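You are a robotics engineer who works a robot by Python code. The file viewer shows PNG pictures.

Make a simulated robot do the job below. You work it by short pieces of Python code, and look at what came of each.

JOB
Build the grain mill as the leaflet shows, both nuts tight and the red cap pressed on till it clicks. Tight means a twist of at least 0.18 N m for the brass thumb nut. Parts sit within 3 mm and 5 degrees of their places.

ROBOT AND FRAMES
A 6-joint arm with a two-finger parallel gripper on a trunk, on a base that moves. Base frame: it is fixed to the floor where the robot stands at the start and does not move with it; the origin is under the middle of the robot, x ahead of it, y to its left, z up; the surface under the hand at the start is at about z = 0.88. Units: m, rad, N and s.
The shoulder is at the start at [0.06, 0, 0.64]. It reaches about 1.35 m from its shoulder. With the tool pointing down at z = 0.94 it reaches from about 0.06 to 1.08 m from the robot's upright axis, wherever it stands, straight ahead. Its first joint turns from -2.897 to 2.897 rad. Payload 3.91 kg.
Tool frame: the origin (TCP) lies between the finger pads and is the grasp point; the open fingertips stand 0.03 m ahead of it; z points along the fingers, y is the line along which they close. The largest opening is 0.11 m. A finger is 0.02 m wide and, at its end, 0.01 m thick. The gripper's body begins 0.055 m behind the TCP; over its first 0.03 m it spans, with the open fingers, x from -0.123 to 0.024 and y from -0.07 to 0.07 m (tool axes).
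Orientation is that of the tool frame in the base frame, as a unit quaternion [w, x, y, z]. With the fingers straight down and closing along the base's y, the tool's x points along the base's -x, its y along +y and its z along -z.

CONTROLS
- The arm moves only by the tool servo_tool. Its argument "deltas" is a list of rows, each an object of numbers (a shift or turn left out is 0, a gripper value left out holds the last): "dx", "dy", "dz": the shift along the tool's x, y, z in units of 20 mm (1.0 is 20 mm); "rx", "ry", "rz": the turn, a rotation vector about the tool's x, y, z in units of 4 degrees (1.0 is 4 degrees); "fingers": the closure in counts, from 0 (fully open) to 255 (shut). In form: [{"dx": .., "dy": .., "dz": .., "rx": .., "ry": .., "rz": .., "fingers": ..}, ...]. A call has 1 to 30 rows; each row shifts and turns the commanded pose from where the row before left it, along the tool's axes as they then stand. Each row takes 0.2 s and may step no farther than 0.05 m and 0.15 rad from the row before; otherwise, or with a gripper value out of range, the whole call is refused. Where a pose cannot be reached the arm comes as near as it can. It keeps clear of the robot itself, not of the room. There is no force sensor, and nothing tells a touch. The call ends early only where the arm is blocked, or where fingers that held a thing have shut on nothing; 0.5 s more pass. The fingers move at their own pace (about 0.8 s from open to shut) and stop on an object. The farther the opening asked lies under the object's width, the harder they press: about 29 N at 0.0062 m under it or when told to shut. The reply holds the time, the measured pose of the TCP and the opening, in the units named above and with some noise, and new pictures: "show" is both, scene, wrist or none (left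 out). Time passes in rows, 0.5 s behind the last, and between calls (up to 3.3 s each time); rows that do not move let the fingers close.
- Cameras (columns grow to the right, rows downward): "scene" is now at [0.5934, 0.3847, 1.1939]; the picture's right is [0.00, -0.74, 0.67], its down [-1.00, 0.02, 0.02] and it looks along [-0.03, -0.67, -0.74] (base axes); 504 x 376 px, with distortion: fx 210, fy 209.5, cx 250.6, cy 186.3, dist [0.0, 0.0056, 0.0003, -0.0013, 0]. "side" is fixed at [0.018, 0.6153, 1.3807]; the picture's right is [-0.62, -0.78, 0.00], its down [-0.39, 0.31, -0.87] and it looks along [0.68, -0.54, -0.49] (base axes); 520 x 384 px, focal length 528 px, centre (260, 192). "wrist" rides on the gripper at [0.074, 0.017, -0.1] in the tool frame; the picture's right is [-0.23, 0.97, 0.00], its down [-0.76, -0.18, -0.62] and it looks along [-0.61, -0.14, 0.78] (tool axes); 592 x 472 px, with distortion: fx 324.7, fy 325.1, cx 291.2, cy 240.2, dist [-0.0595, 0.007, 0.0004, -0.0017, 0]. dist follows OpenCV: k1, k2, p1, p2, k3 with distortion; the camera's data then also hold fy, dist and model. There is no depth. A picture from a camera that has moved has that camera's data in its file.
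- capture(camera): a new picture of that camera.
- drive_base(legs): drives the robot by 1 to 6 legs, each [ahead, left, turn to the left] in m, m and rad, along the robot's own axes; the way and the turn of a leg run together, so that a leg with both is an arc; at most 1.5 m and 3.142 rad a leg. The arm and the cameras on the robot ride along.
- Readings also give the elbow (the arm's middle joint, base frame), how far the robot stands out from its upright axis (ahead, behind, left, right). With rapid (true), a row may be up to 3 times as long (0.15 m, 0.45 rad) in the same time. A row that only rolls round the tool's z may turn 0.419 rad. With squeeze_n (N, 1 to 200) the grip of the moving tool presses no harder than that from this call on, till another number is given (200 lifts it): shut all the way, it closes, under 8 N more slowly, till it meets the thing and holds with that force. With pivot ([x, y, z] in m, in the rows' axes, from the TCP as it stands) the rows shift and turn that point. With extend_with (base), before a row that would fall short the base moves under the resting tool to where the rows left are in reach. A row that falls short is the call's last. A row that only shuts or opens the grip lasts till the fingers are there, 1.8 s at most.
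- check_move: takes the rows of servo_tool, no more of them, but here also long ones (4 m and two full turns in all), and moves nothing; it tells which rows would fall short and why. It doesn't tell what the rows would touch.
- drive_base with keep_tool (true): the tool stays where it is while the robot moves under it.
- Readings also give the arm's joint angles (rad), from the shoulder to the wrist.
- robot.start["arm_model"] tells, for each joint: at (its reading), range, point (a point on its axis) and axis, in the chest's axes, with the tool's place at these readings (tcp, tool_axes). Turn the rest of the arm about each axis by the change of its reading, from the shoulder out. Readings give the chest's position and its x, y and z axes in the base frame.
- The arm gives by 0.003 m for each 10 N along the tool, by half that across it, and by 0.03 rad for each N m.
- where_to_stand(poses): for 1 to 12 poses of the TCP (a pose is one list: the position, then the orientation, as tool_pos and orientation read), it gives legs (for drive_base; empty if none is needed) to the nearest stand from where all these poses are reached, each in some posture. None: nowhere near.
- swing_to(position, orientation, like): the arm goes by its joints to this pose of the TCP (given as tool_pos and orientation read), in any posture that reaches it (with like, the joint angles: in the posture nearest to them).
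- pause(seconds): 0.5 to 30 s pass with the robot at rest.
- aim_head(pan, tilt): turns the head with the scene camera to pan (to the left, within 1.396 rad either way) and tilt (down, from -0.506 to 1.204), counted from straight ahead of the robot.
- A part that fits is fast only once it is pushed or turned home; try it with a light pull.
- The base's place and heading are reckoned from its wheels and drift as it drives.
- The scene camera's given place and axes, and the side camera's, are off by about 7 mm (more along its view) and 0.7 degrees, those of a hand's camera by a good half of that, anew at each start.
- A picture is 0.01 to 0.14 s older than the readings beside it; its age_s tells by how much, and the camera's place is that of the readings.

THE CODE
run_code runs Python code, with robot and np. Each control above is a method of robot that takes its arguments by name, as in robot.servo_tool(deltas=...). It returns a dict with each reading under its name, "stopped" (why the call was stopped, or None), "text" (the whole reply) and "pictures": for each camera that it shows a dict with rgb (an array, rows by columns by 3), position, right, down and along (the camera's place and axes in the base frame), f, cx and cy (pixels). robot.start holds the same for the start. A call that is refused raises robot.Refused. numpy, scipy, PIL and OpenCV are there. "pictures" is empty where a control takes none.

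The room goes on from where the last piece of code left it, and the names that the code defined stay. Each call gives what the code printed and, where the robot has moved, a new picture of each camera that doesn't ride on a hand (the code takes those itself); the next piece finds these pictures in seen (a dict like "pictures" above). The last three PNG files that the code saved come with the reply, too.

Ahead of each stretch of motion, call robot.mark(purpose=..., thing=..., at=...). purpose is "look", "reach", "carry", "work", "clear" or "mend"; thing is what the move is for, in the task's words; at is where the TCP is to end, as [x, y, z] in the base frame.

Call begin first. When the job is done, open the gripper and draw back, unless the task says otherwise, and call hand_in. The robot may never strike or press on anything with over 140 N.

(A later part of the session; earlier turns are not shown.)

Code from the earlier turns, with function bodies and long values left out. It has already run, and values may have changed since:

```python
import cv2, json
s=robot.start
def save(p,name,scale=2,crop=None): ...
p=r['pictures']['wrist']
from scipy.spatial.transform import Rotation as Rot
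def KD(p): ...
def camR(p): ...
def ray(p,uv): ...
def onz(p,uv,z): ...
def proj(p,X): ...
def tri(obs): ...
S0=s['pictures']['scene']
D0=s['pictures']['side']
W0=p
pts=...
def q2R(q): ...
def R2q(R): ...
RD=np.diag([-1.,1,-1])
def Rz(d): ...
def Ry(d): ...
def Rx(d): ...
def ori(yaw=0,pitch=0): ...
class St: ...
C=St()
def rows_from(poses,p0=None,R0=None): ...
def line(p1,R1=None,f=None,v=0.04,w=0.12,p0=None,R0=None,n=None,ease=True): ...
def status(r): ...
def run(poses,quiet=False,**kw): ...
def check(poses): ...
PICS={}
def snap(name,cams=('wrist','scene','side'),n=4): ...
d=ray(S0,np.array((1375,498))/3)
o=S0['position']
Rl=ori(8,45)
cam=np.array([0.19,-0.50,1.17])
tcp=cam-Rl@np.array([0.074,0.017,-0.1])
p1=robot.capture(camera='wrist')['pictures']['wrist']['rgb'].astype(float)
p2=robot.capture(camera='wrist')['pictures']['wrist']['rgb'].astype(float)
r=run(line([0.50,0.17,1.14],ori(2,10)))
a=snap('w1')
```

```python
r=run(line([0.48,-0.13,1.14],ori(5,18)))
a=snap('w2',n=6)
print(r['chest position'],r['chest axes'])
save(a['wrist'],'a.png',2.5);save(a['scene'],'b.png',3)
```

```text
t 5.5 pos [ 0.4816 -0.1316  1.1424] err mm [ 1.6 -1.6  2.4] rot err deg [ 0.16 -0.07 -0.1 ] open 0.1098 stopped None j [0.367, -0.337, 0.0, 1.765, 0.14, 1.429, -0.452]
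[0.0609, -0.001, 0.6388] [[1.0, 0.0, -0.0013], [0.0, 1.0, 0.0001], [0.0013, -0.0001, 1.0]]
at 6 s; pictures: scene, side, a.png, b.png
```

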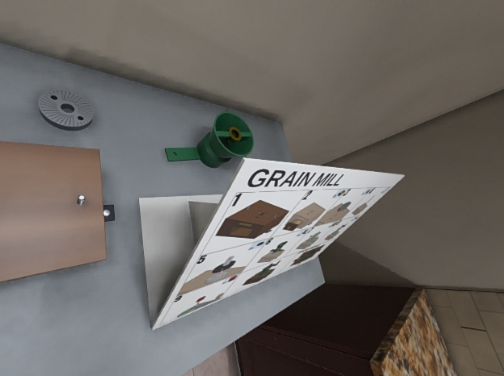

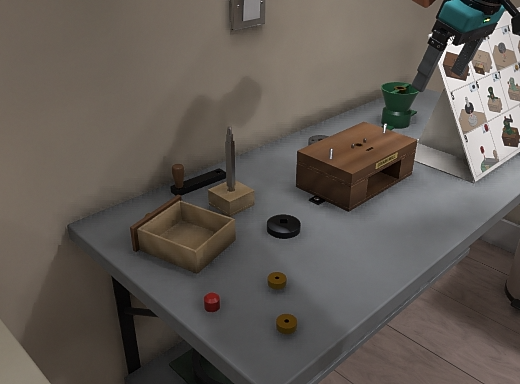

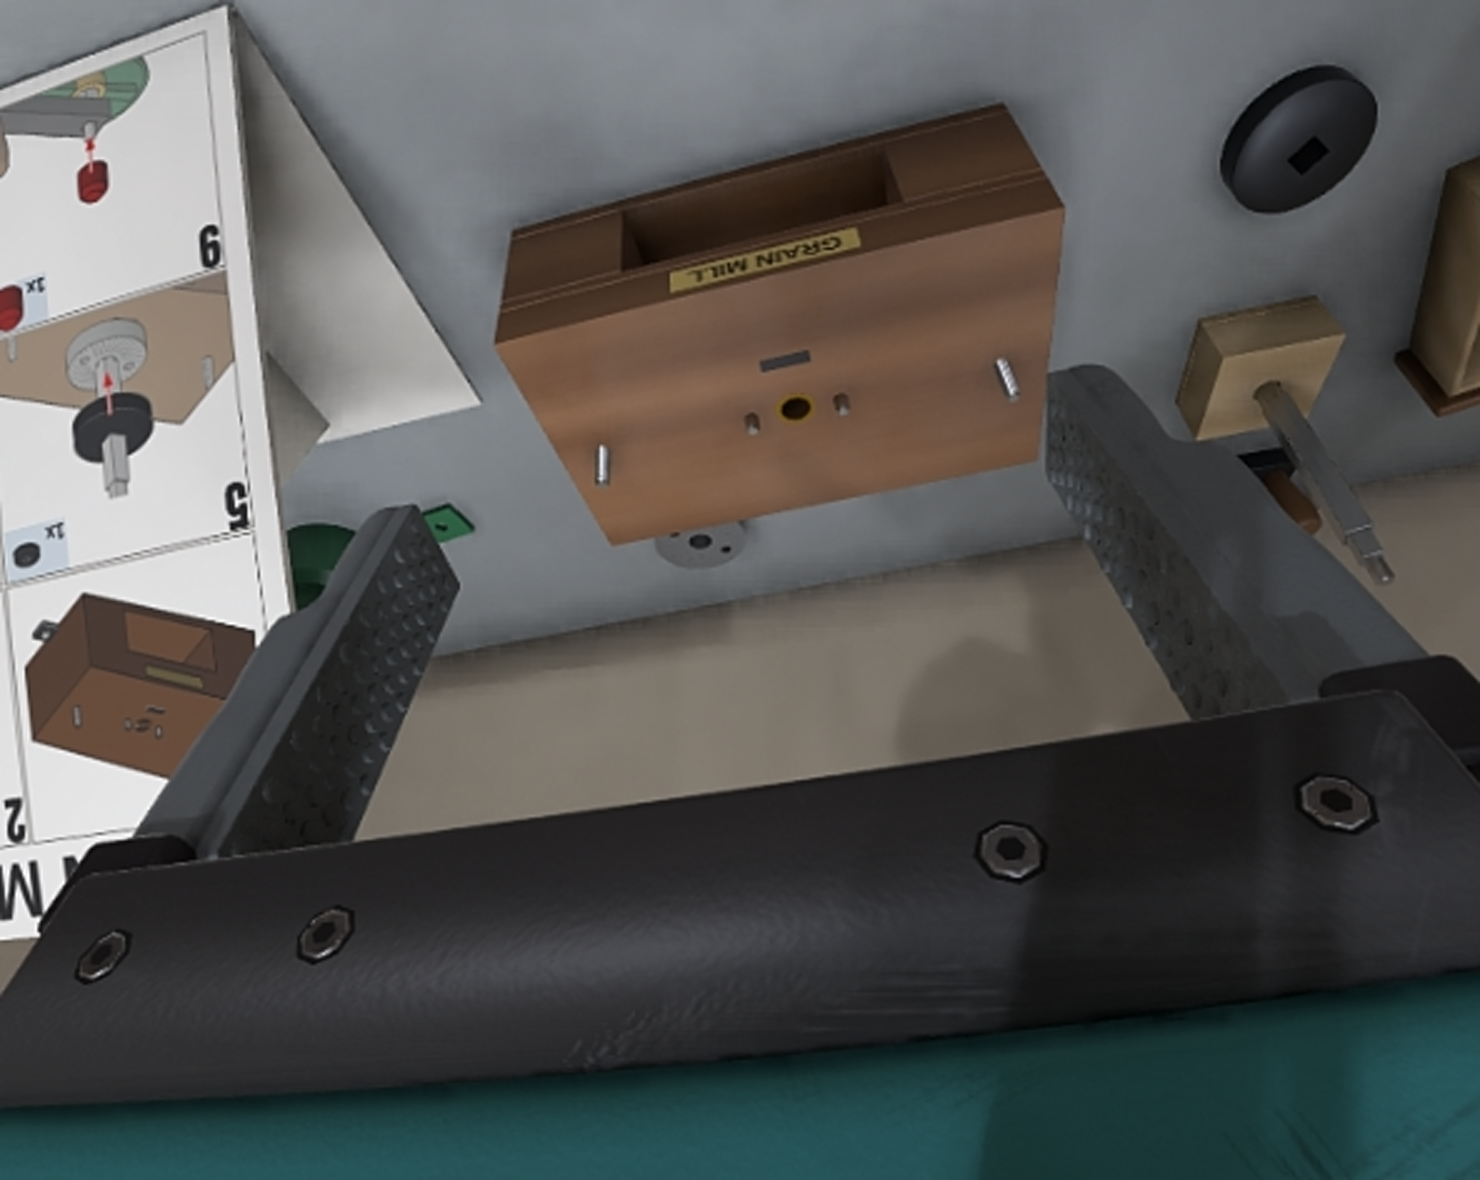

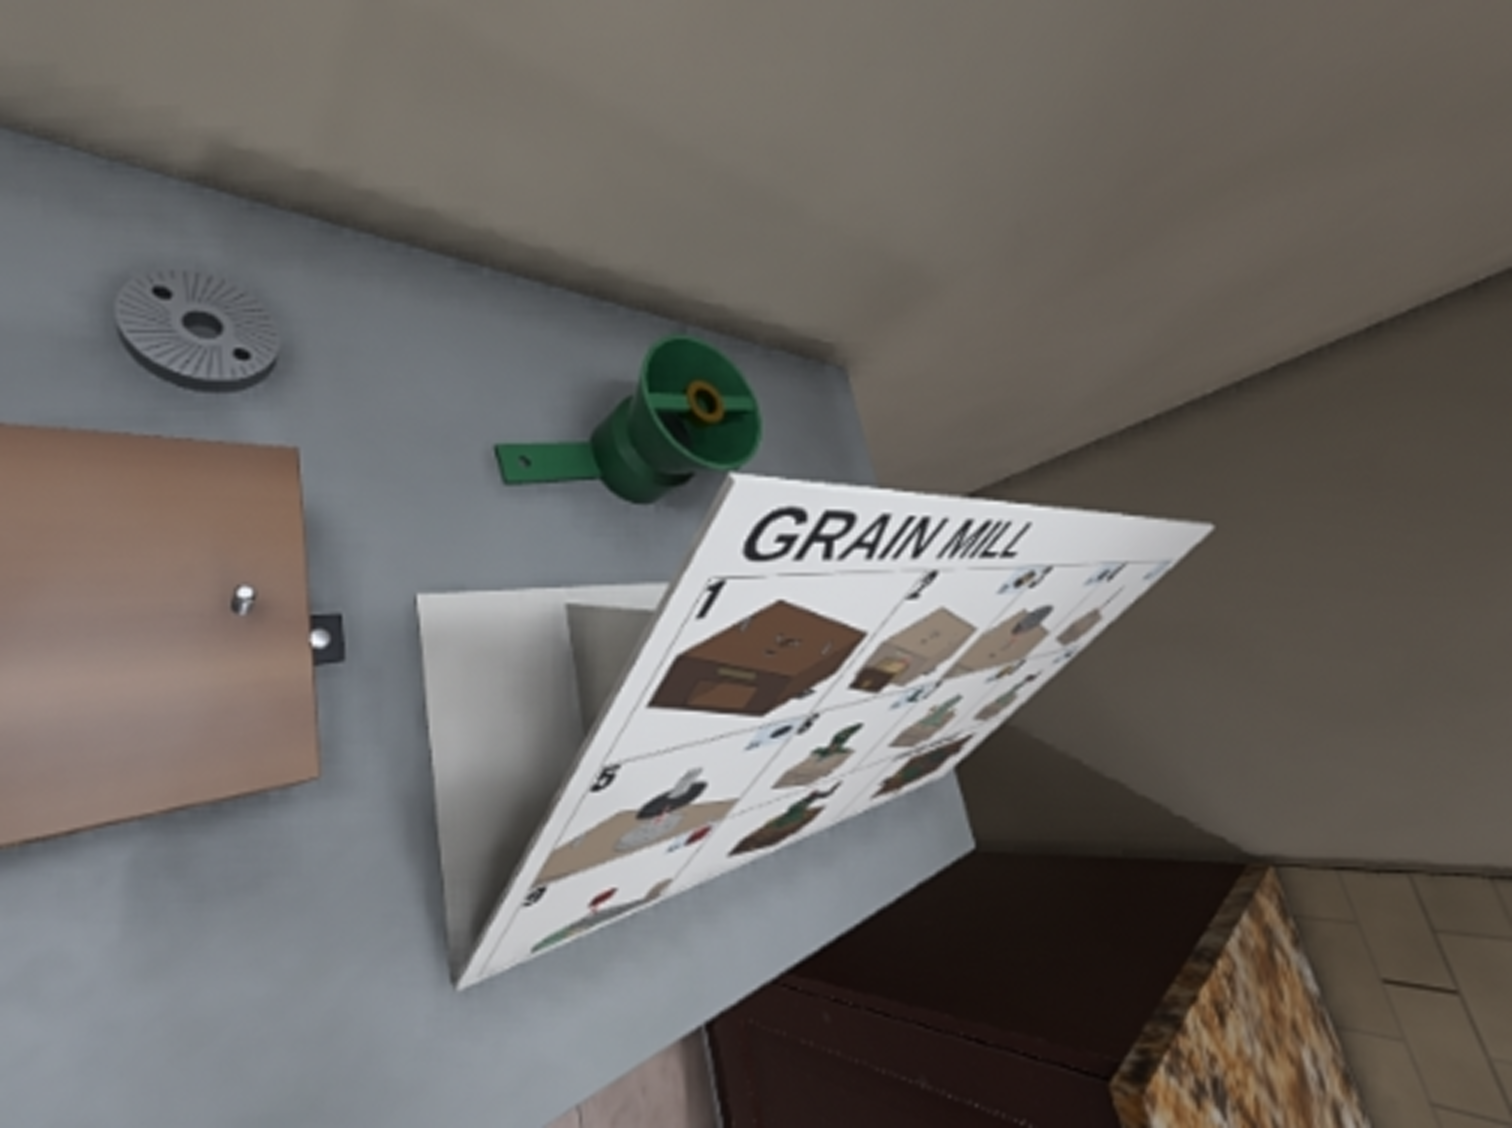

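```python
def U(uv,sc): return (np.array(uv,float)+.5)/sc-.5
P=PICS
BL=tri([(P['w2']['scene'],U((457,990),3)),(P['w1']['scene'],U((848,792),3)),(P['w2']['wrist'],U((230,6),2.5))]);print(BL)
TL=tri([(P['w2']['scene'],U((733,474),3)),(P['w1']['scene'],U((1191,546),3)),(P['w1']['side'],U((1288,103),3))]);print(TL)
TR=tri([(P['w2']['scene'],U((1215,524),3)),(P['w1']['scene'],U((1307,529),3)),(P['start']['scene'],U((1376,498),3))]);print(TR)
BL,TL,TR=BL[0],TL[0],TR[0]
def rel(p,r):
    Rt=q2R(r['orientation']);return Rt.T@(p['position']-np.array(r['tool_pos'])),Rt.T@camR(p)
for k in ('start','w1','w2'):
    for c in ('wrist','scene'):
        t,R=rel(P[k][c],P[k]['read']);print(k,c,t,np.degrees(Rot.from_matrix(R).as_rotvec()))
REL={c:rel(P['w2'][c],P['w2']['read']) for c in ('wrist','scene')}
def vcam(pos,R,c='wrist'):
    p=dict(P['w2'][c]);t,Q=REL[c];p['position']=np.array(pos)+R@t;Q=R@Q;p['right'],p['down'],p['along']=Q.T;return p
ex=TR-TL;ey=BL-TL
for pos,yaw,pit in [([0.40,-0.53,1.15],15,35),([0.40,-0.55,1.17],15,35),([0.42,-0.55,1.18],15,35),([0.38,-0.55,1.17],15,38)]:
    v=vcam(pos,ori(yaw,pit));print(pos)
    for b in (0.12,0.41,0.7,0.99): print(np.round(proj(v,[TL+a_*ex+b*ey for a_ in (0.25,0.5,0.75,1)])*2.5).tolist())
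```

```text
(array([ 0.4722, -0.2928,  0.8684]), [array([0.2, 3.2]), array([-0.9, -1. ]), array([-0.3,  2.2])])
(array([ 0.6229, -0.277 ,  1.1372]), [array([5.1, 3.7]), array([4.4, 0.2]), array([-3.4,  3.3])])
(array([ 0.6496, -0.65  ,  1.1387]), [array([-1.5,  2. ]), array([0.6, 0.3]), array([ 0.9, -1.1])])
start wrist [ 0.0732  0.0171 -0.1003] [-27.3045 -34.562   98.6581]
start scene [-0.1078 -0.0667 -0.057 ] [ 31.8023  34.1986 -84.9741]
w1 wrist [ 0.0733  0.0175 -0.1005] [-27.4764 -34.5265  98.666 ]
w1 scene [-0.1068 -0.0671 -0.0564] [ 31.7556  34.1186 -85.0158]
w2 wrist [ 0.0729  0.0183 -0.1   ] [-27.3677 -34.53    98.585 ]
w2 scene [-0.1082 -0.0669 -0.0562] [ 31.8252  34.1315 -85.0093]
[0.4, -0.53, 1.15]
[[1029.0, 606.0], [822.0, 633.0], [607.0, 661.0], [390.0, 688.0]]
[[1018.0, 400.0], [800.0, 424.0], [573.0, 451.0], [344.0, 479.0]]
[[1004.0, 174.0], [774.0, 195.0], [536.0, 220.0], [296.0, 249.0]]
[[985.0, -67.0], [746.0, -51.0], [497.0, -28.0], [247.0, 2.0]]
[0.4, -0.55, 1.17]
[[1060.0, 560.0], [859.0, 585.0], [649.0, 612.0], [437.0, 638.0]]
[[1050.0, 357.0], [839.0, 379.0], [618.0, 404.0], [394.0, 432.0]]
[[1037.0, 136.0], [815.0, 154.0], [584.0, 178.0], [350.0, 205.0]]
[[1020.0, -98.0], [789.0, -85.0], [549.0, -64.0], [305.0, -37.0]]
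[0.42, -0.55, 1.18]
[[1075.0, 522.0], [865.0, 548.0], [646.0, 575.0], [423.0, 603.0]]
[[1065.0, 308.0], [844.0, 330.0], [613.0, 356.0], [379.0, 384.0]]
[[1052.0, 76.0], [820.0, 93.0], [578.0, 117.0], [332.0, 145.0]]
[[1033.0, -170.0], [792.0, -158.0], [541.0, -138.0], [286.0, -109.0]]
[0.38, -0.55, 1.17]
[[1035.0, 545.0], [844.0, 570.0], [645.0, 597.0], [444.0, 624.0]]
[[1028.0, 351.0], [824.0, 374.0], [613.0, 400.0], [399.0, 428.0]]
[[1017.0, 137.0], [801.0, 156.0], [578.0, 181.0], [350.0, 209.0]]
[[1002.0, -97.0], [775.0, -82.0], [539.0, -60.0], [300.0, -31.0]]
at 6 s; pictures: none, as the robot has not moved
```

```python
r=run(line([0.385,-0.535,1.16],ori(15,35)))
a=snap('w3',n=10)
for k in ('start','w1','w2','w3'):
    w,sc=P[k]['wrist'],P[k]['scene']
    print(camR(w).T@(sc['position']-w['position']),np.degrees(Rot.from_matrix(camR(w).T@camR(sc)).as_rotvec()),w['age_s'],sc['age_s'])
save(a['wrist']['rgb'][::-1,::-1],'a.png',4.5,(140,170,500,472));save(a['scene'],'b.png',3)
```

```text
t 9.0 pos [ 0.3841 -0.5358  1.1611] err mm [-0.9 -0.8  1.1] rot err deg [-0.    0.25  0.19] open 0.1098 stopped None j [1.216, 0.024, 0.0, 1.449, 0.606, 1.597, -1.442]
[-0.0406  0.1257  0.1556] [-48.5027 -44.4249 140.6646] 0.039 0.016
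[-0.0418  0.1246  0.1558] [-48.5274 -44.5031 140.5811] 0.046 0.023
[-0.0423  0.1256  0.1562] [-48.5252 -44.4352 140.6985] 0.028 0.039
[-0.0419  0.1265  0.1556] [-48.5347 -44.3261 140.5949] 0.036 0.047
at 9 s; pictures: scene, side, a.png, b.png
```

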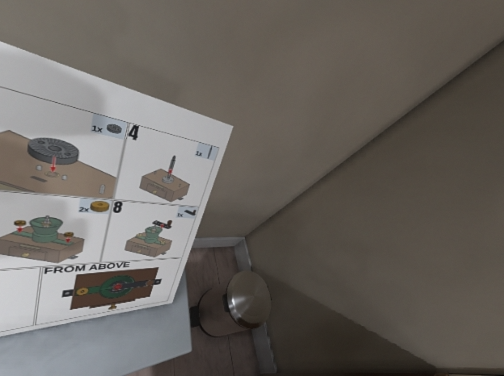

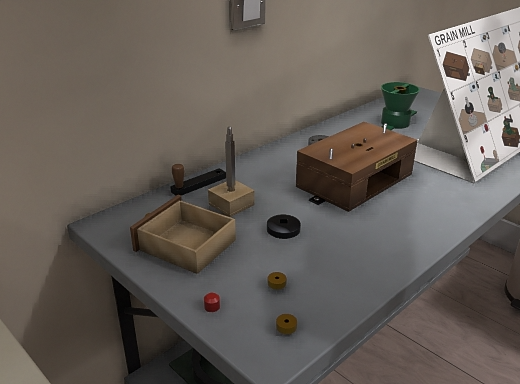

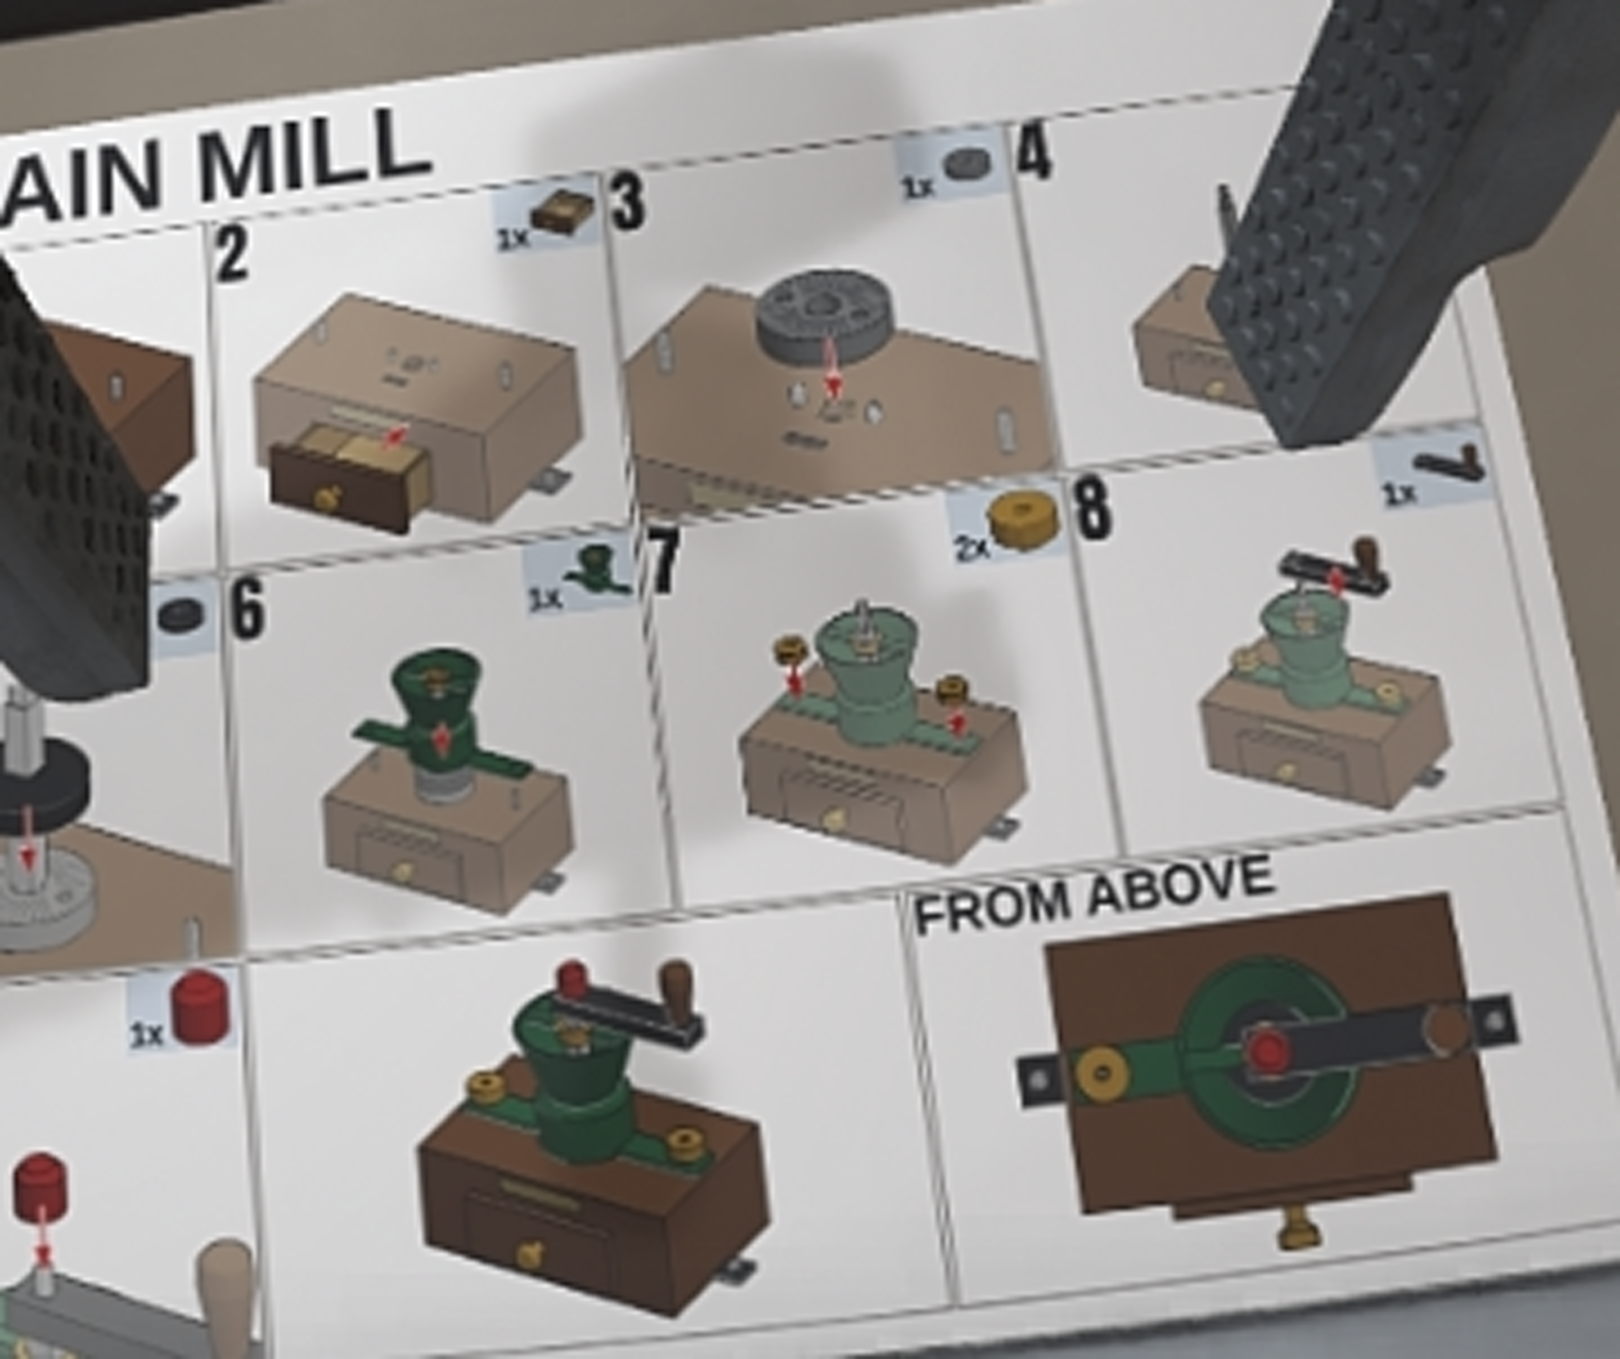

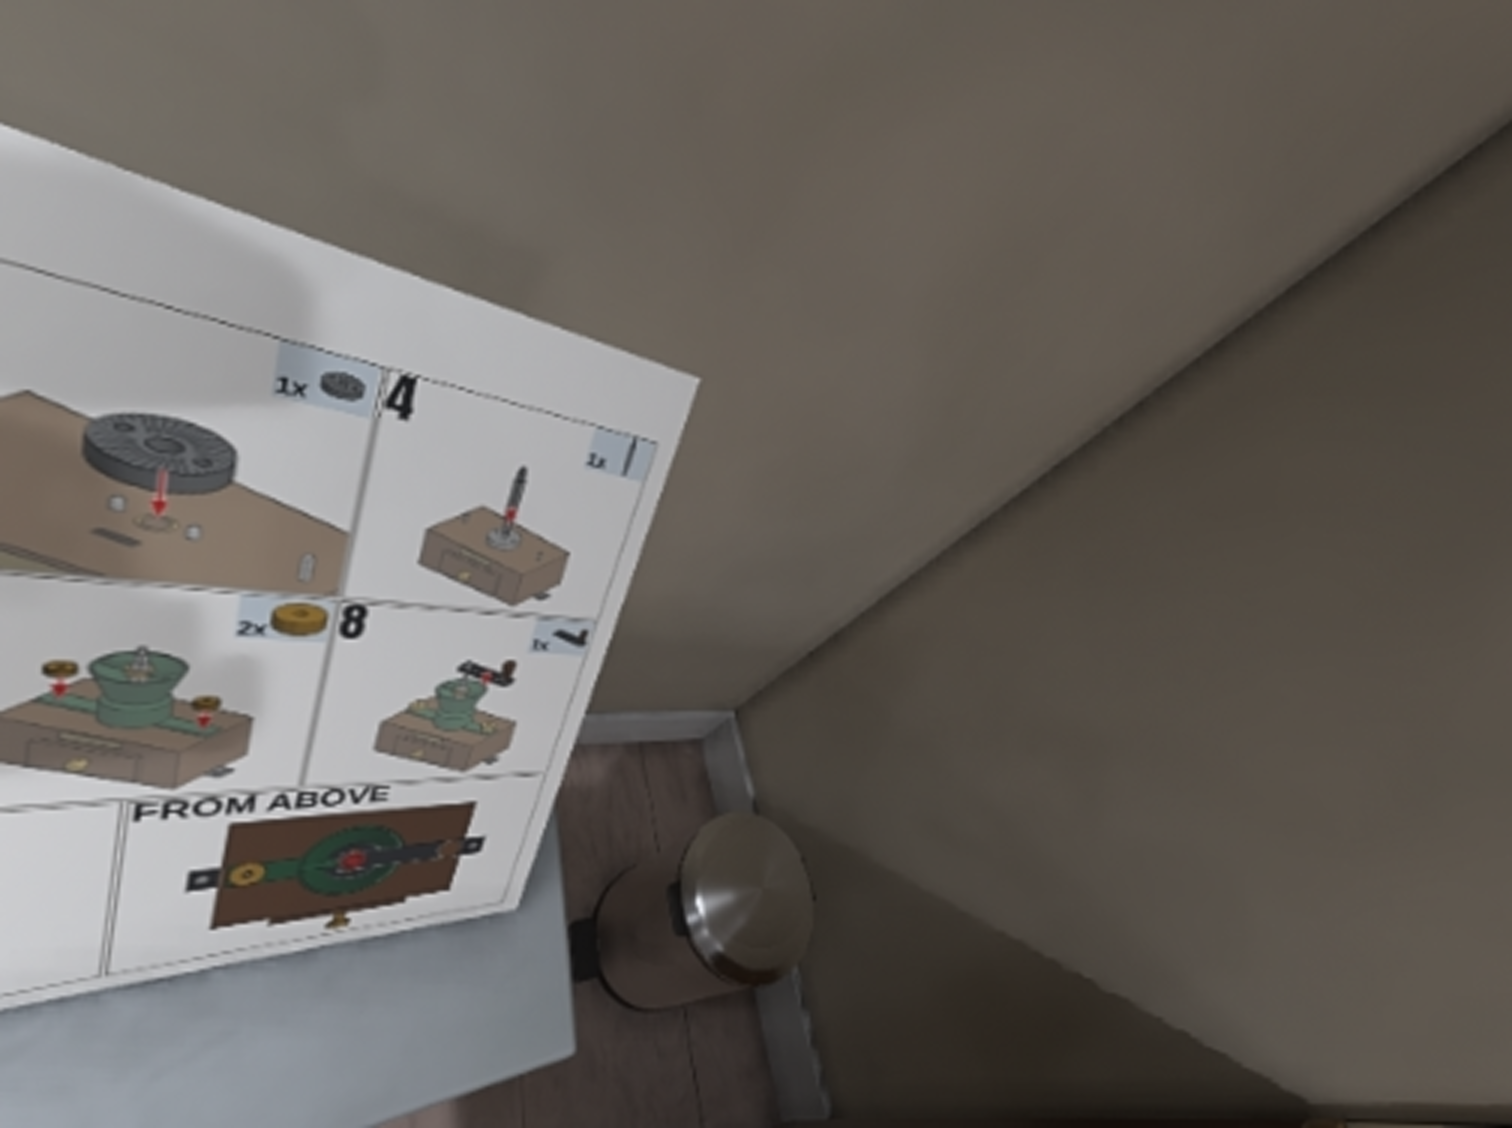

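```python
robot.mark(purpose='look',thing='fingertips and held parts',at=[0.385,-0.535,1.16])
r=robot.aim_head(pan=0.0,tilt=0.7);C.last=r;status(r);print(r['head pan, tilt'],r['stands out'])
a=snap('w3b',n=4)
t,R=rel(a['scene'],r);print(t);print(R.T)
save(a['scene'],'b.png',3)
```

```text
t 10.4 pos [ 0.3831 -0.5347  1.1614] err mm [-1.9  0.3  1.4] rot err deg [-0.    0.25  0.19] open 0.1098 stopped None j [1.216, 0.021, 0.0, 1.452, 0.606, 1.597, -1.442]
[-0.178, 0.538] [0.434, 0.305, 0.305, 0.619]
[-0.0559 -0.016  -0.0337]
[[ 0.0008 -0.9839 -0.1785]
 [ 0.8593  0.092  -0.5032]
 [ 0.5115 -0.153   0.8456]]
at 10 s; pictures: scene, side, b.png
```

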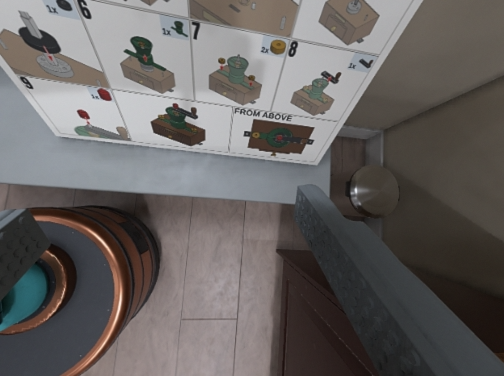

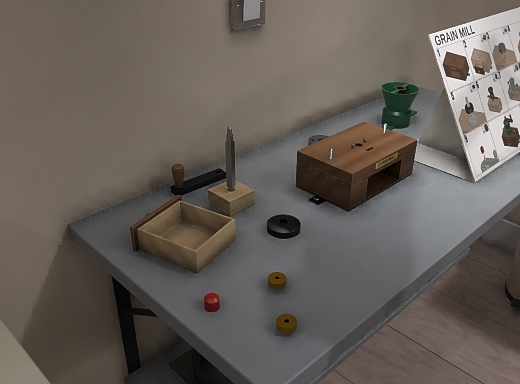

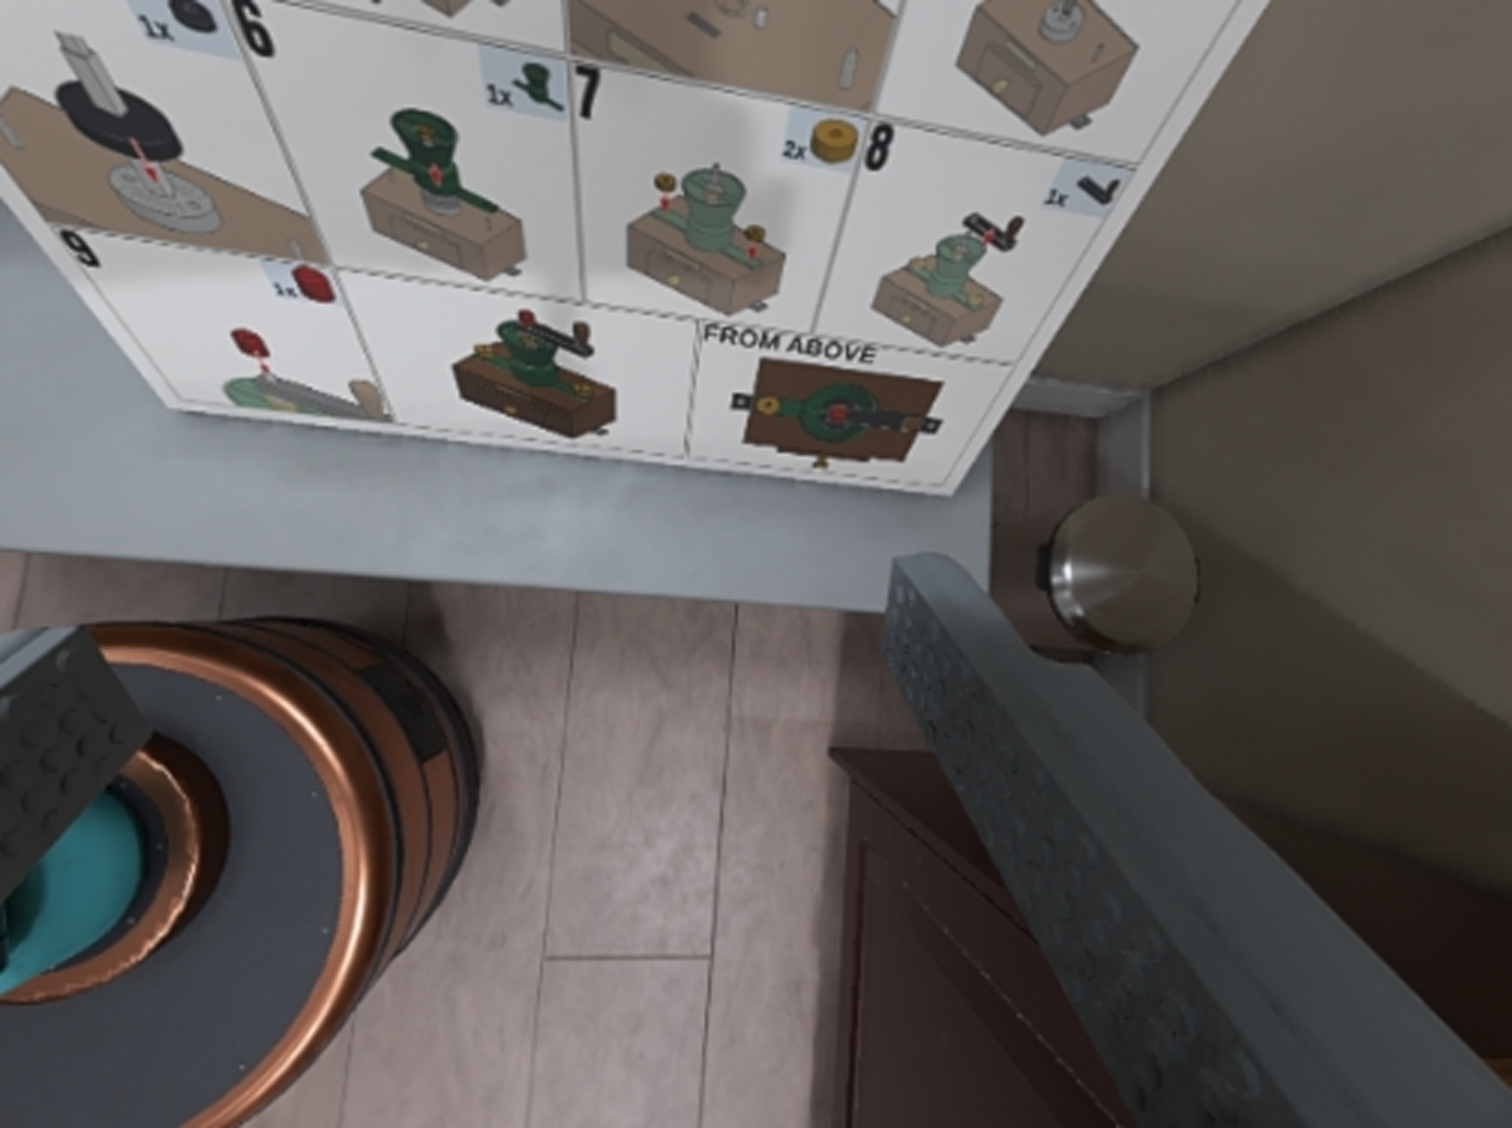

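```python
print(r['text'])
a=snap('w3c',n=6)
t,R=rel(a['scene'],r);print(t);print(R.T)
print(a['wrist']['position'],P['w3b']['wrist']['position'],P['w3']['wrist']['position'])
print(robot.check_move(deltas=[{'dx':0}]).keys())
save(a['scene'],'b.png',3)
```

```text
clock: 10.4
tool_pos: [0.3831, -0.5347, 1.1614]
orientation: [0.296, -0.126, 0.946, 0.04]
opening: 0.1098
joint angles: [1.216, 0.021, 0.0, 1.452, 0.606, 1.597, -1.442]
elbow: [0.0805, -0.0513, 1.2316]
robot x, y, heading: [-0.0004, 0.0028, -0.001]
stands out: [0.434, 0.305, 0.305, 0.619]
chest position: [0.0617, -0.0013, 0.6396]
chest axes: [[1.0, 0.0, -0.0018], [0.0, 1.0, 0.002], [0.0018, -0.002, 1.0]]
head pan, tilt: [-0.178, 0.538]
cut short: leg 1
[-0.0559 -0.016  -0.0337]
[[ 0.0008 -0.9839 -0.1785]
 [ 0.8593  0.092  -0.5032]
 [ 0.5115 -0.153   0.8456]]
[ 0.2653 -0.5469  1.2004] [ 0.2653 -0.5469  1.2004] [ 0.2654 -0.5482  1.1999]
dict_keys(['stopped', 'text', 'every row is in reach', 'pictures'])
at 10 s; pictures: scene, side, b.png
```

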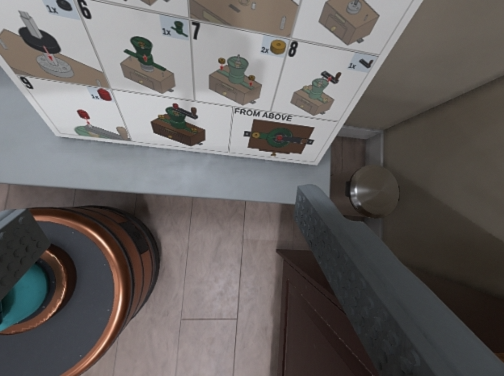

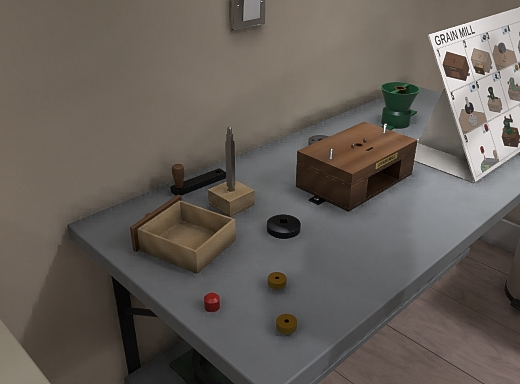

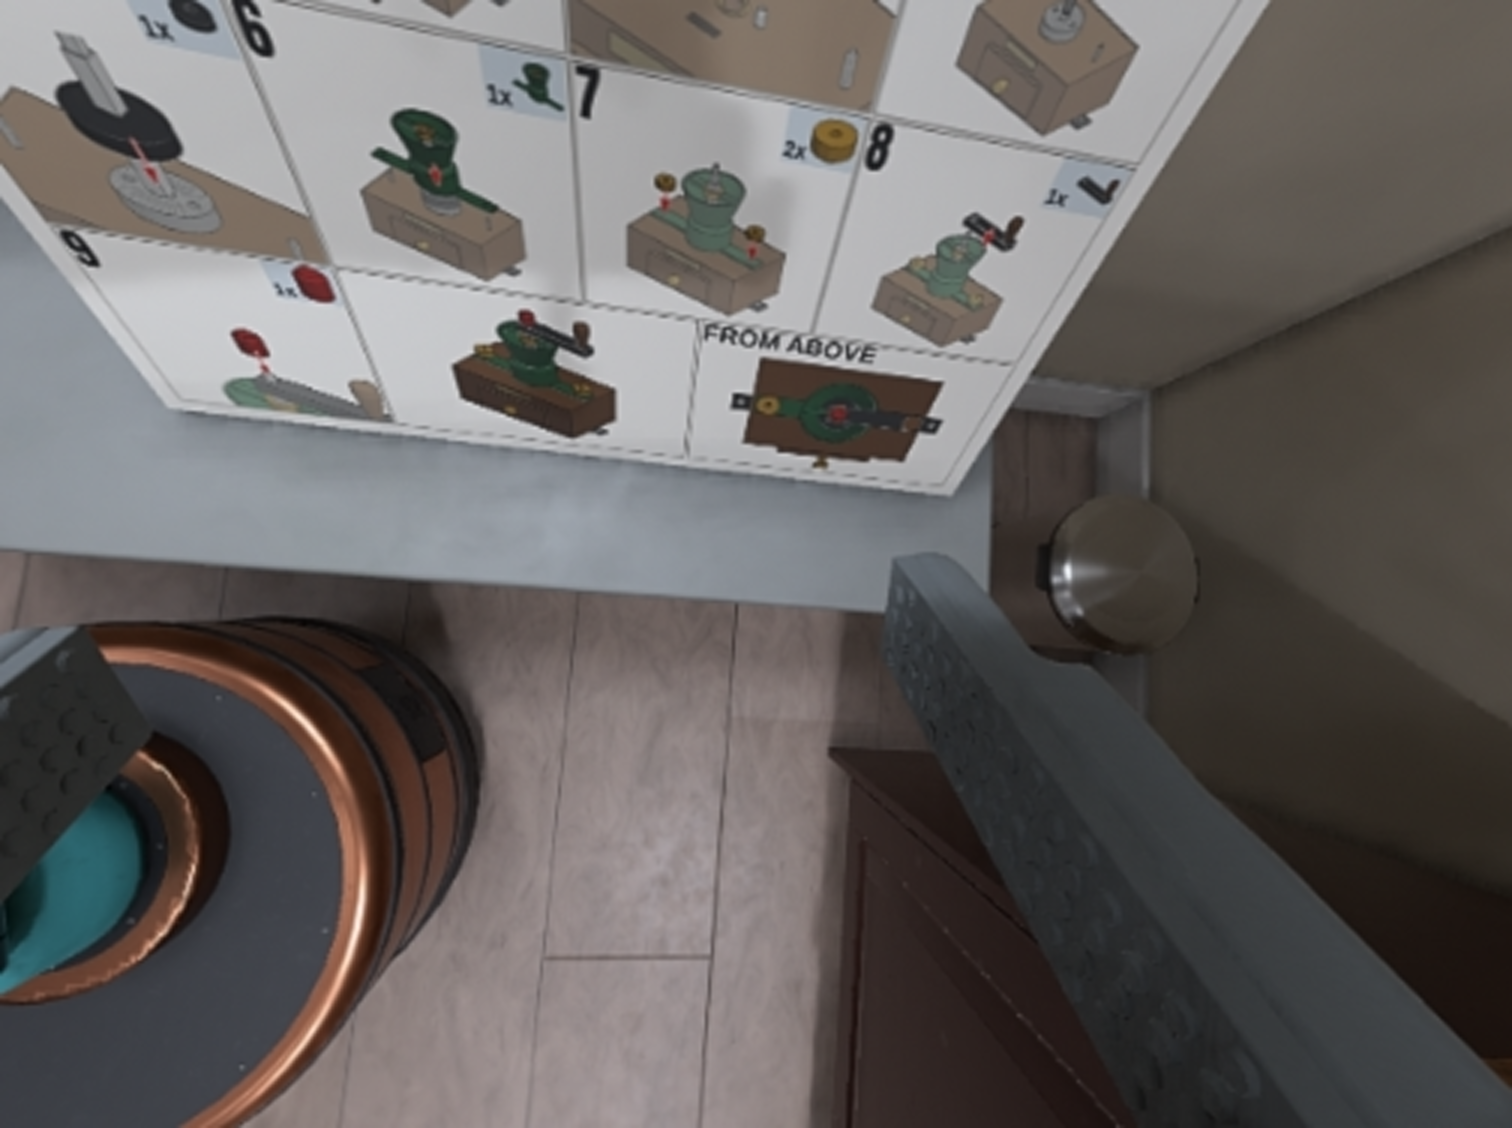

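```python
from scipy.ndimage import map_coordinates, gaussian_filter
def camkey(name,c):
    if c!='scene': return c
    return 'scene0' if PICS[name]['read']['head pan, tilt'][0]<-0.5 else 'scene1'
NOM={}
def update_nom():
    acc={}
    for k,a in PICS.items():
        if k=='w3c': continue
        for c in ('wrist','scene'):
            if c in a: acc.setdefault(camkey(k,c),[]).append(rel(a[c],a['read']))
    for c,l in acc.items():
        NOM[c]=(np.mean([t for t,R in l],0),Rot.from_matrix([R for t,R in l]).mean().as_matrix())
    for k,a in PICS.items():
        Rs=[q2R(a['read']['orientation'])]+[camR(a[c])@NOM[camkey(k,c)][1].T for c in ('wrist','scene') if c in a]
        R=Rot.from_matrix(Rs).mean(weights=[0.5]+[1]*(len(Rs)-1)).as_matrix()
        ps=[np.array(a['read']['tool_pos'])]+[a[c]['position']-R@NOM[camkey(k,c)][0] for c in ('wrist','scene') if c in a]
        a['T']=(np.mean(ps,0),R)
update_nom()
V={};PR={}   # values, priors
def par(n,v,sd=None):
    V[n]=np.atleast_1d(np.array(v,float)); PR[n]=(V[n].copy(),np.ones(len(V[n]))*(1.0 if sd is None else np.array(sd)))
def rv2R(v):
    th=np.linalg.norm(v)
    if th<1e-12: return np.eye(3)
    k=v/th;K=np.array([[0,-k[2],k[1]],[k[2],0,-k[0]],[-k[1],k[0],0]]);return np.eye(3)+np.sin(th)*K+(1-np.cos(th))*K@K
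HE0={c:NOM[c] for c in NOM};HE0['side']=(D0['position'],camR(D0))
for c in HE0: par('c_'+c,np.zeros(6),[0.004]*3+[0.007]*3 if c=='wrist' else [0.008]*3+[0.013]*3)
def addshot(k):
    if 's_'+k not in V: par('s_'+k,np.zeros(6),[0.0004]*3+[0.0008]*3)
def toolpose(k,v=None):
    v=v or V;p,R=PICS[k]['T'];d=v.get('s_'+k,np.zeros(6));return p+d[:3],rv2R(d[3:])@R
def campose(k,c,v=None):
    v=v or V;ck=camkey(k,c);t,Q=HE0[ck];d=v['c_'+ck];t=t+d[:3];Q=rv2R(d[3:])@Q
    if c=='side': return t,Q
    p,R=toolpose(k,v);return p+R@t,R@Q
INTR={c:KD(PICS['start'][c]) for c in ('wrist','scene','side')}
def pj(k,c,X,v=None):
    t,Q=campose(k,c,v);Y=(np.atleast_2d(X)-t)@Q;K,D=INTR[c]
    z=np.maximum(Y[:,2],1e-3);x=Y[:,0]/z;y=Y[:,1]/z;r2=x*x+y*y;g=1+D[0]*r2+D[1]*r2*r2
    return np.c_[K[0,0]*(x*g+2*D[2]*x*y+D[3]*(r2+2*x*x))+K[0,2],K[1,1]*(y*g+D[2]*(r2+2*y*y)+2*D[3]*x*y)+K[1,2]]
def cam(k,c):
    p=dict(PICS[k][c]);t,Q=campose(k,c);p['position']=t;p['right'],p['down'],p['along']=Q.T;return p
def solve(blocks,free,iters=12,hub=1.0,verbose=True):
    # blocks: (fn(v)->residuals, deps)
    free=[n for n in free];off={};n=0
    for f in free: off[f]=n;n+=len(V[f])
    for it in range(iters):
        H=np.zeros((n,n));g=np.zeros(n);allr=[]
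        for fn,deps in blocks:
            r=fn(V);ds=[d for d in dict.fromkeys(deps) if d in off]
            if not ds or not len(r): continue
            allr.append(r);J=[];idx=[]
            for d in ds:
                for i in range(len(V[d])):
                    V[d][i]+=1e-6;J.append((fn(V)-r)/1e-6);V[d][i]-=1e-6;idx.append(off[d]+i)
            J=np.array(J).T;w=1/(1+(r/hub/1.5)**2)*getattr(fn,'w',1.0)
            H[np.ix_(idx,idx)]+=J.T@(J*w[:,None]);g[idx]+=J.T@(w*r)
        for f in free:
            m,sd=PR[f];i=np.arange(off[f],off[f]+len(m));H[i,i]+=1/sd**2;g[i]+=(V[f]-m)/sd**2
        dx=-np.linalg.solve(H,g)
        for f in free: V[f]+=dx[off[f]:off[f]+len(V[f])]
        if np.abs(dx).max()<3e-6: break
    sd=np.sqrt(np.diag(np.linalg.inv(H)));r=np.concatenate(allr)
    if verbose: print('n',len(r),'rms',r.std().round(2),'med',np.median(np.abs(r)).round(2))
    return {f:sd[off[f]:off[f]+len(V[f])] for f in free}
for k in PICS: addshot(k)
OBS={
('start','scene',3):dict(FL=(931,601),BL=(924,424),BR=(1052,432),FR=(1054,571),FLb=(850,595),BLb=(842,437),hole=(998,507),nutA=(599,755),nutB=(515,922),cap=(399,755),black=(744,561),shaft=(903,315),crankh=(763,234),lBL=(1009,656),lTR=(1376,498),grey=(968,345),d1=(472,591),d2=(656,518),hop=(1137,392)),
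('start','side',3):dict(FL=(1059,522),BL=(892,456),BR=(1095,366),FR=(1251,419),FLb=(1046,633),BLb=(890,559),FRb=(1236,522),hole=(1077,434),nutA=(831,833),nutB=(859,963),cap=(635,887),black=(851,662),shaft=(688,382),crankh=(657,517),lBL=(1424,545),lTL=(1288,103),d1=(589,756),d2=(706,657),hop=(1200,264)),
('start','wrist',2):dict(nutA=(157,247),nutB=(150,65),cap=(343,240),black=(119,444),BLb=(89,558)),
('w1','wrist',2.5):dict(FL=(277,386),BR=(124,681),FLb=(335,289),BLb=(479,496),hole=(182,561),black=(630,309),shaft=(744,715),crankh=(700,628),d1=(1082,231),d2=(834,352)),
('w1','scene',3):dict(FL=(554,754),BL=(515,470),BR=(821,478),FR=(851,665),FLb=(491,743),BLb=(462,507),hole=(717,585),black=(156,723),shaft=(17,203),crankh=(231,211),lBL=(848,792),lTL=(1191,546),lTR=(1307,529),grey=(712,378),hop=(977,426)),
('w2','wrist',2.5):dict(FL=(1063,208),FR=(497,346),BR=(611,545),BL=(1038,459),FLb=(1003,103),FRb=(512,231),hole=(795,408),black=(1308,156),shaft=(1386,579),lBL=(230,6),grey=(701,541)),
('w2','scene',3):dict(BR=(298,448),FR=(319,777),lBL=(457,990),lTL=(733,474),lTR=(1215,524),grey=(202,324),hop=(705,401)),
('w3','scene',3):dict(lTR=(700,379),lBR=(518,909)),
('w3c','scene',3):dict(lBR=(952,495),lBL=(167,407)),
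}
def ptblock(k,c,name,uv,sd=0.5):
    return (lambda v:((pj(k,c,v['p_'+name],v)[0]-uv)/sd),['p_'+name,'s_'+k,'c_'+camkey(k,c)])
PB=[];names={}
for (k,c,sc),o in OBS.items():
    for n_,uv in o.items(): PB.append(ptblock(k,c,n_,U(uv,sc)));names.setdefault(n_,[]).append((cam(k,c),U(uv,sc)))
for n_,o in names.items(): par('p_'+n_,tri(o)[0])
sd=solve(PB,list(V))
for n_ in V: print(n_,V[n_],sd[n_] if n_[0]=='c' else '')
p,R=toolpose('w2')
print(pj('w2','wrist',[p+R@np.array([x,y,0.03]) for y in(-.0549,.0549) for x in (.01,-.01)])*2.5+.75)
p,R=toolpose('w3c')
print(pj('w3c','scene',[p+R@np.array([x,y,0.03]) for y in(-.0549,.0549) for x in (.01,-.01)])*3+1)
```

```text
n 180 rms 0.79 med 0.3
c_wrist [-0.0019 -0.0024  0.005   0.0039 -0.0016 -0.0012] [0.003  0.0031 0.0028 0.0024 0.0051 0.002 ]
c_scene0 [ 0.0056  0.0057 -0.0146 -0.0039 -0.0046 -0.0108] [0.003  0.0031 0.0031 0.0022 0.0053 0.0021]
c_scene1 [-0.0012  0.003  -0.0068 -0.0009  0.0022  0.0084] [0.0053 0.0058 0.0057 0.0097 0.0112 0.0102]
c_side [-0.0055 -0.0023  0.0013  0.0012  0.0007  0.0079] [0.0039 0.0035 0.0042 0.0028 0.0055 0.0026]
s_start [ 0.0003  0.      0.0002 -0.0002 -0.0003  0.0002] 
s_w1 [-0.0004 -0.     -0.0002  0.      0.0003  0.0001] 
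s_w2 [ 0.     -0.     -0.0001  0.0002  0.0001 -0.0002] 
s_w3 [ 0.0001  0.      0.0001 -0.0001 -0.0002  0.0001] 
s_w3b [0. 0. 0. 0. 0. 0.] 
s_w3c [-0.  0.  0.  0.  0. -0.] 
p_FL [ 0.5505 -0.0129  0.9561] 
p_BL [0.6777 0.0004 0.9569] 
p_BR [ 0.6989 -0.2086  0.9572] 
p_FR [ 0.5711 -0.2202  0.9571] 
p_FLb [ 0.5506 -0.0132  0.8801] 
p_BLb [ 0.6781 -0.0006  0.8804] 
p_hole [ 0.6246 -0.1109  0.9573] 
p_nutA [0.4729 0.2196 0.8938] 
p_nutB [0.3976 0.2661 0.8928] 
p_cap [0.4952 0.3191 0.8971] 
p_black [0.5804 0.1151 0.8958] 
p_shaft [0.6995 0.1377 1.0332] 
p_crankh [0.8024 0.0975 0.8927] 
p_lBL [ 0.4697 -0.2859  0.8835] 
p_lTR [ 0.6554 -0.6909  1.1447] 
p_grey [ 0.7874 -0.1741  0.8926] 
p_d1 [0.5691 0.2967 0.9221] 
p_d2 [0.6049 0.1985 0.9194] 
p_hop [ 0.7683 -0.4114  0.97  ] 
p_FRb [ 0.5713 -0.2212  0.8799] 
p_lTL [ 0.6189 -0.2725  1.144 ] 
p_lBR [ 0.5193 -0.7283  0.8087] 
[[ 426.0845  496.2838]
 [ 471.846   582.4075]
 [1053.3569  366.954 ]
 [1052.0845  472.7711]]
[[936.8613 671.5957]
 [956.7011 564.591 ]
 [156.3865 776.3057]
 [ 69.9513 659.305 ]]
at 10 s; pictures: none, as the robot has not moved
```

```python
def shot(name,n=5):
    a=snap(name,n=n);update_nom();addshot(name);return a
robot.mark(purpose='reach',thing='drawer',at=[0.69,0.31,0.925])
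path=line([0.68,0.31,1.10],ori(-70,0),v=0.045)
k=14
r=run(line(path[k-2][0],path[k-2][1],v=0.045))
a=shot('r1');save(a['wrist'],'a.png',2);save(a['scene'],'b.png',2.4);save(a['side'],'c.png',3)
```

```text
t 14.5 pos [ 0.5685 -0.0083  1.1265] err mm [-0.9 -1.4  4. ] rot err deg [-0.18  0.26  0.06] open 0.1098 stopped None j [-0.007, -0.216, 0.0, 1.695, -0.056, 1.424, 0.689]
at 15 s; pictures: scene, side, a.png, b.png, c.png
```

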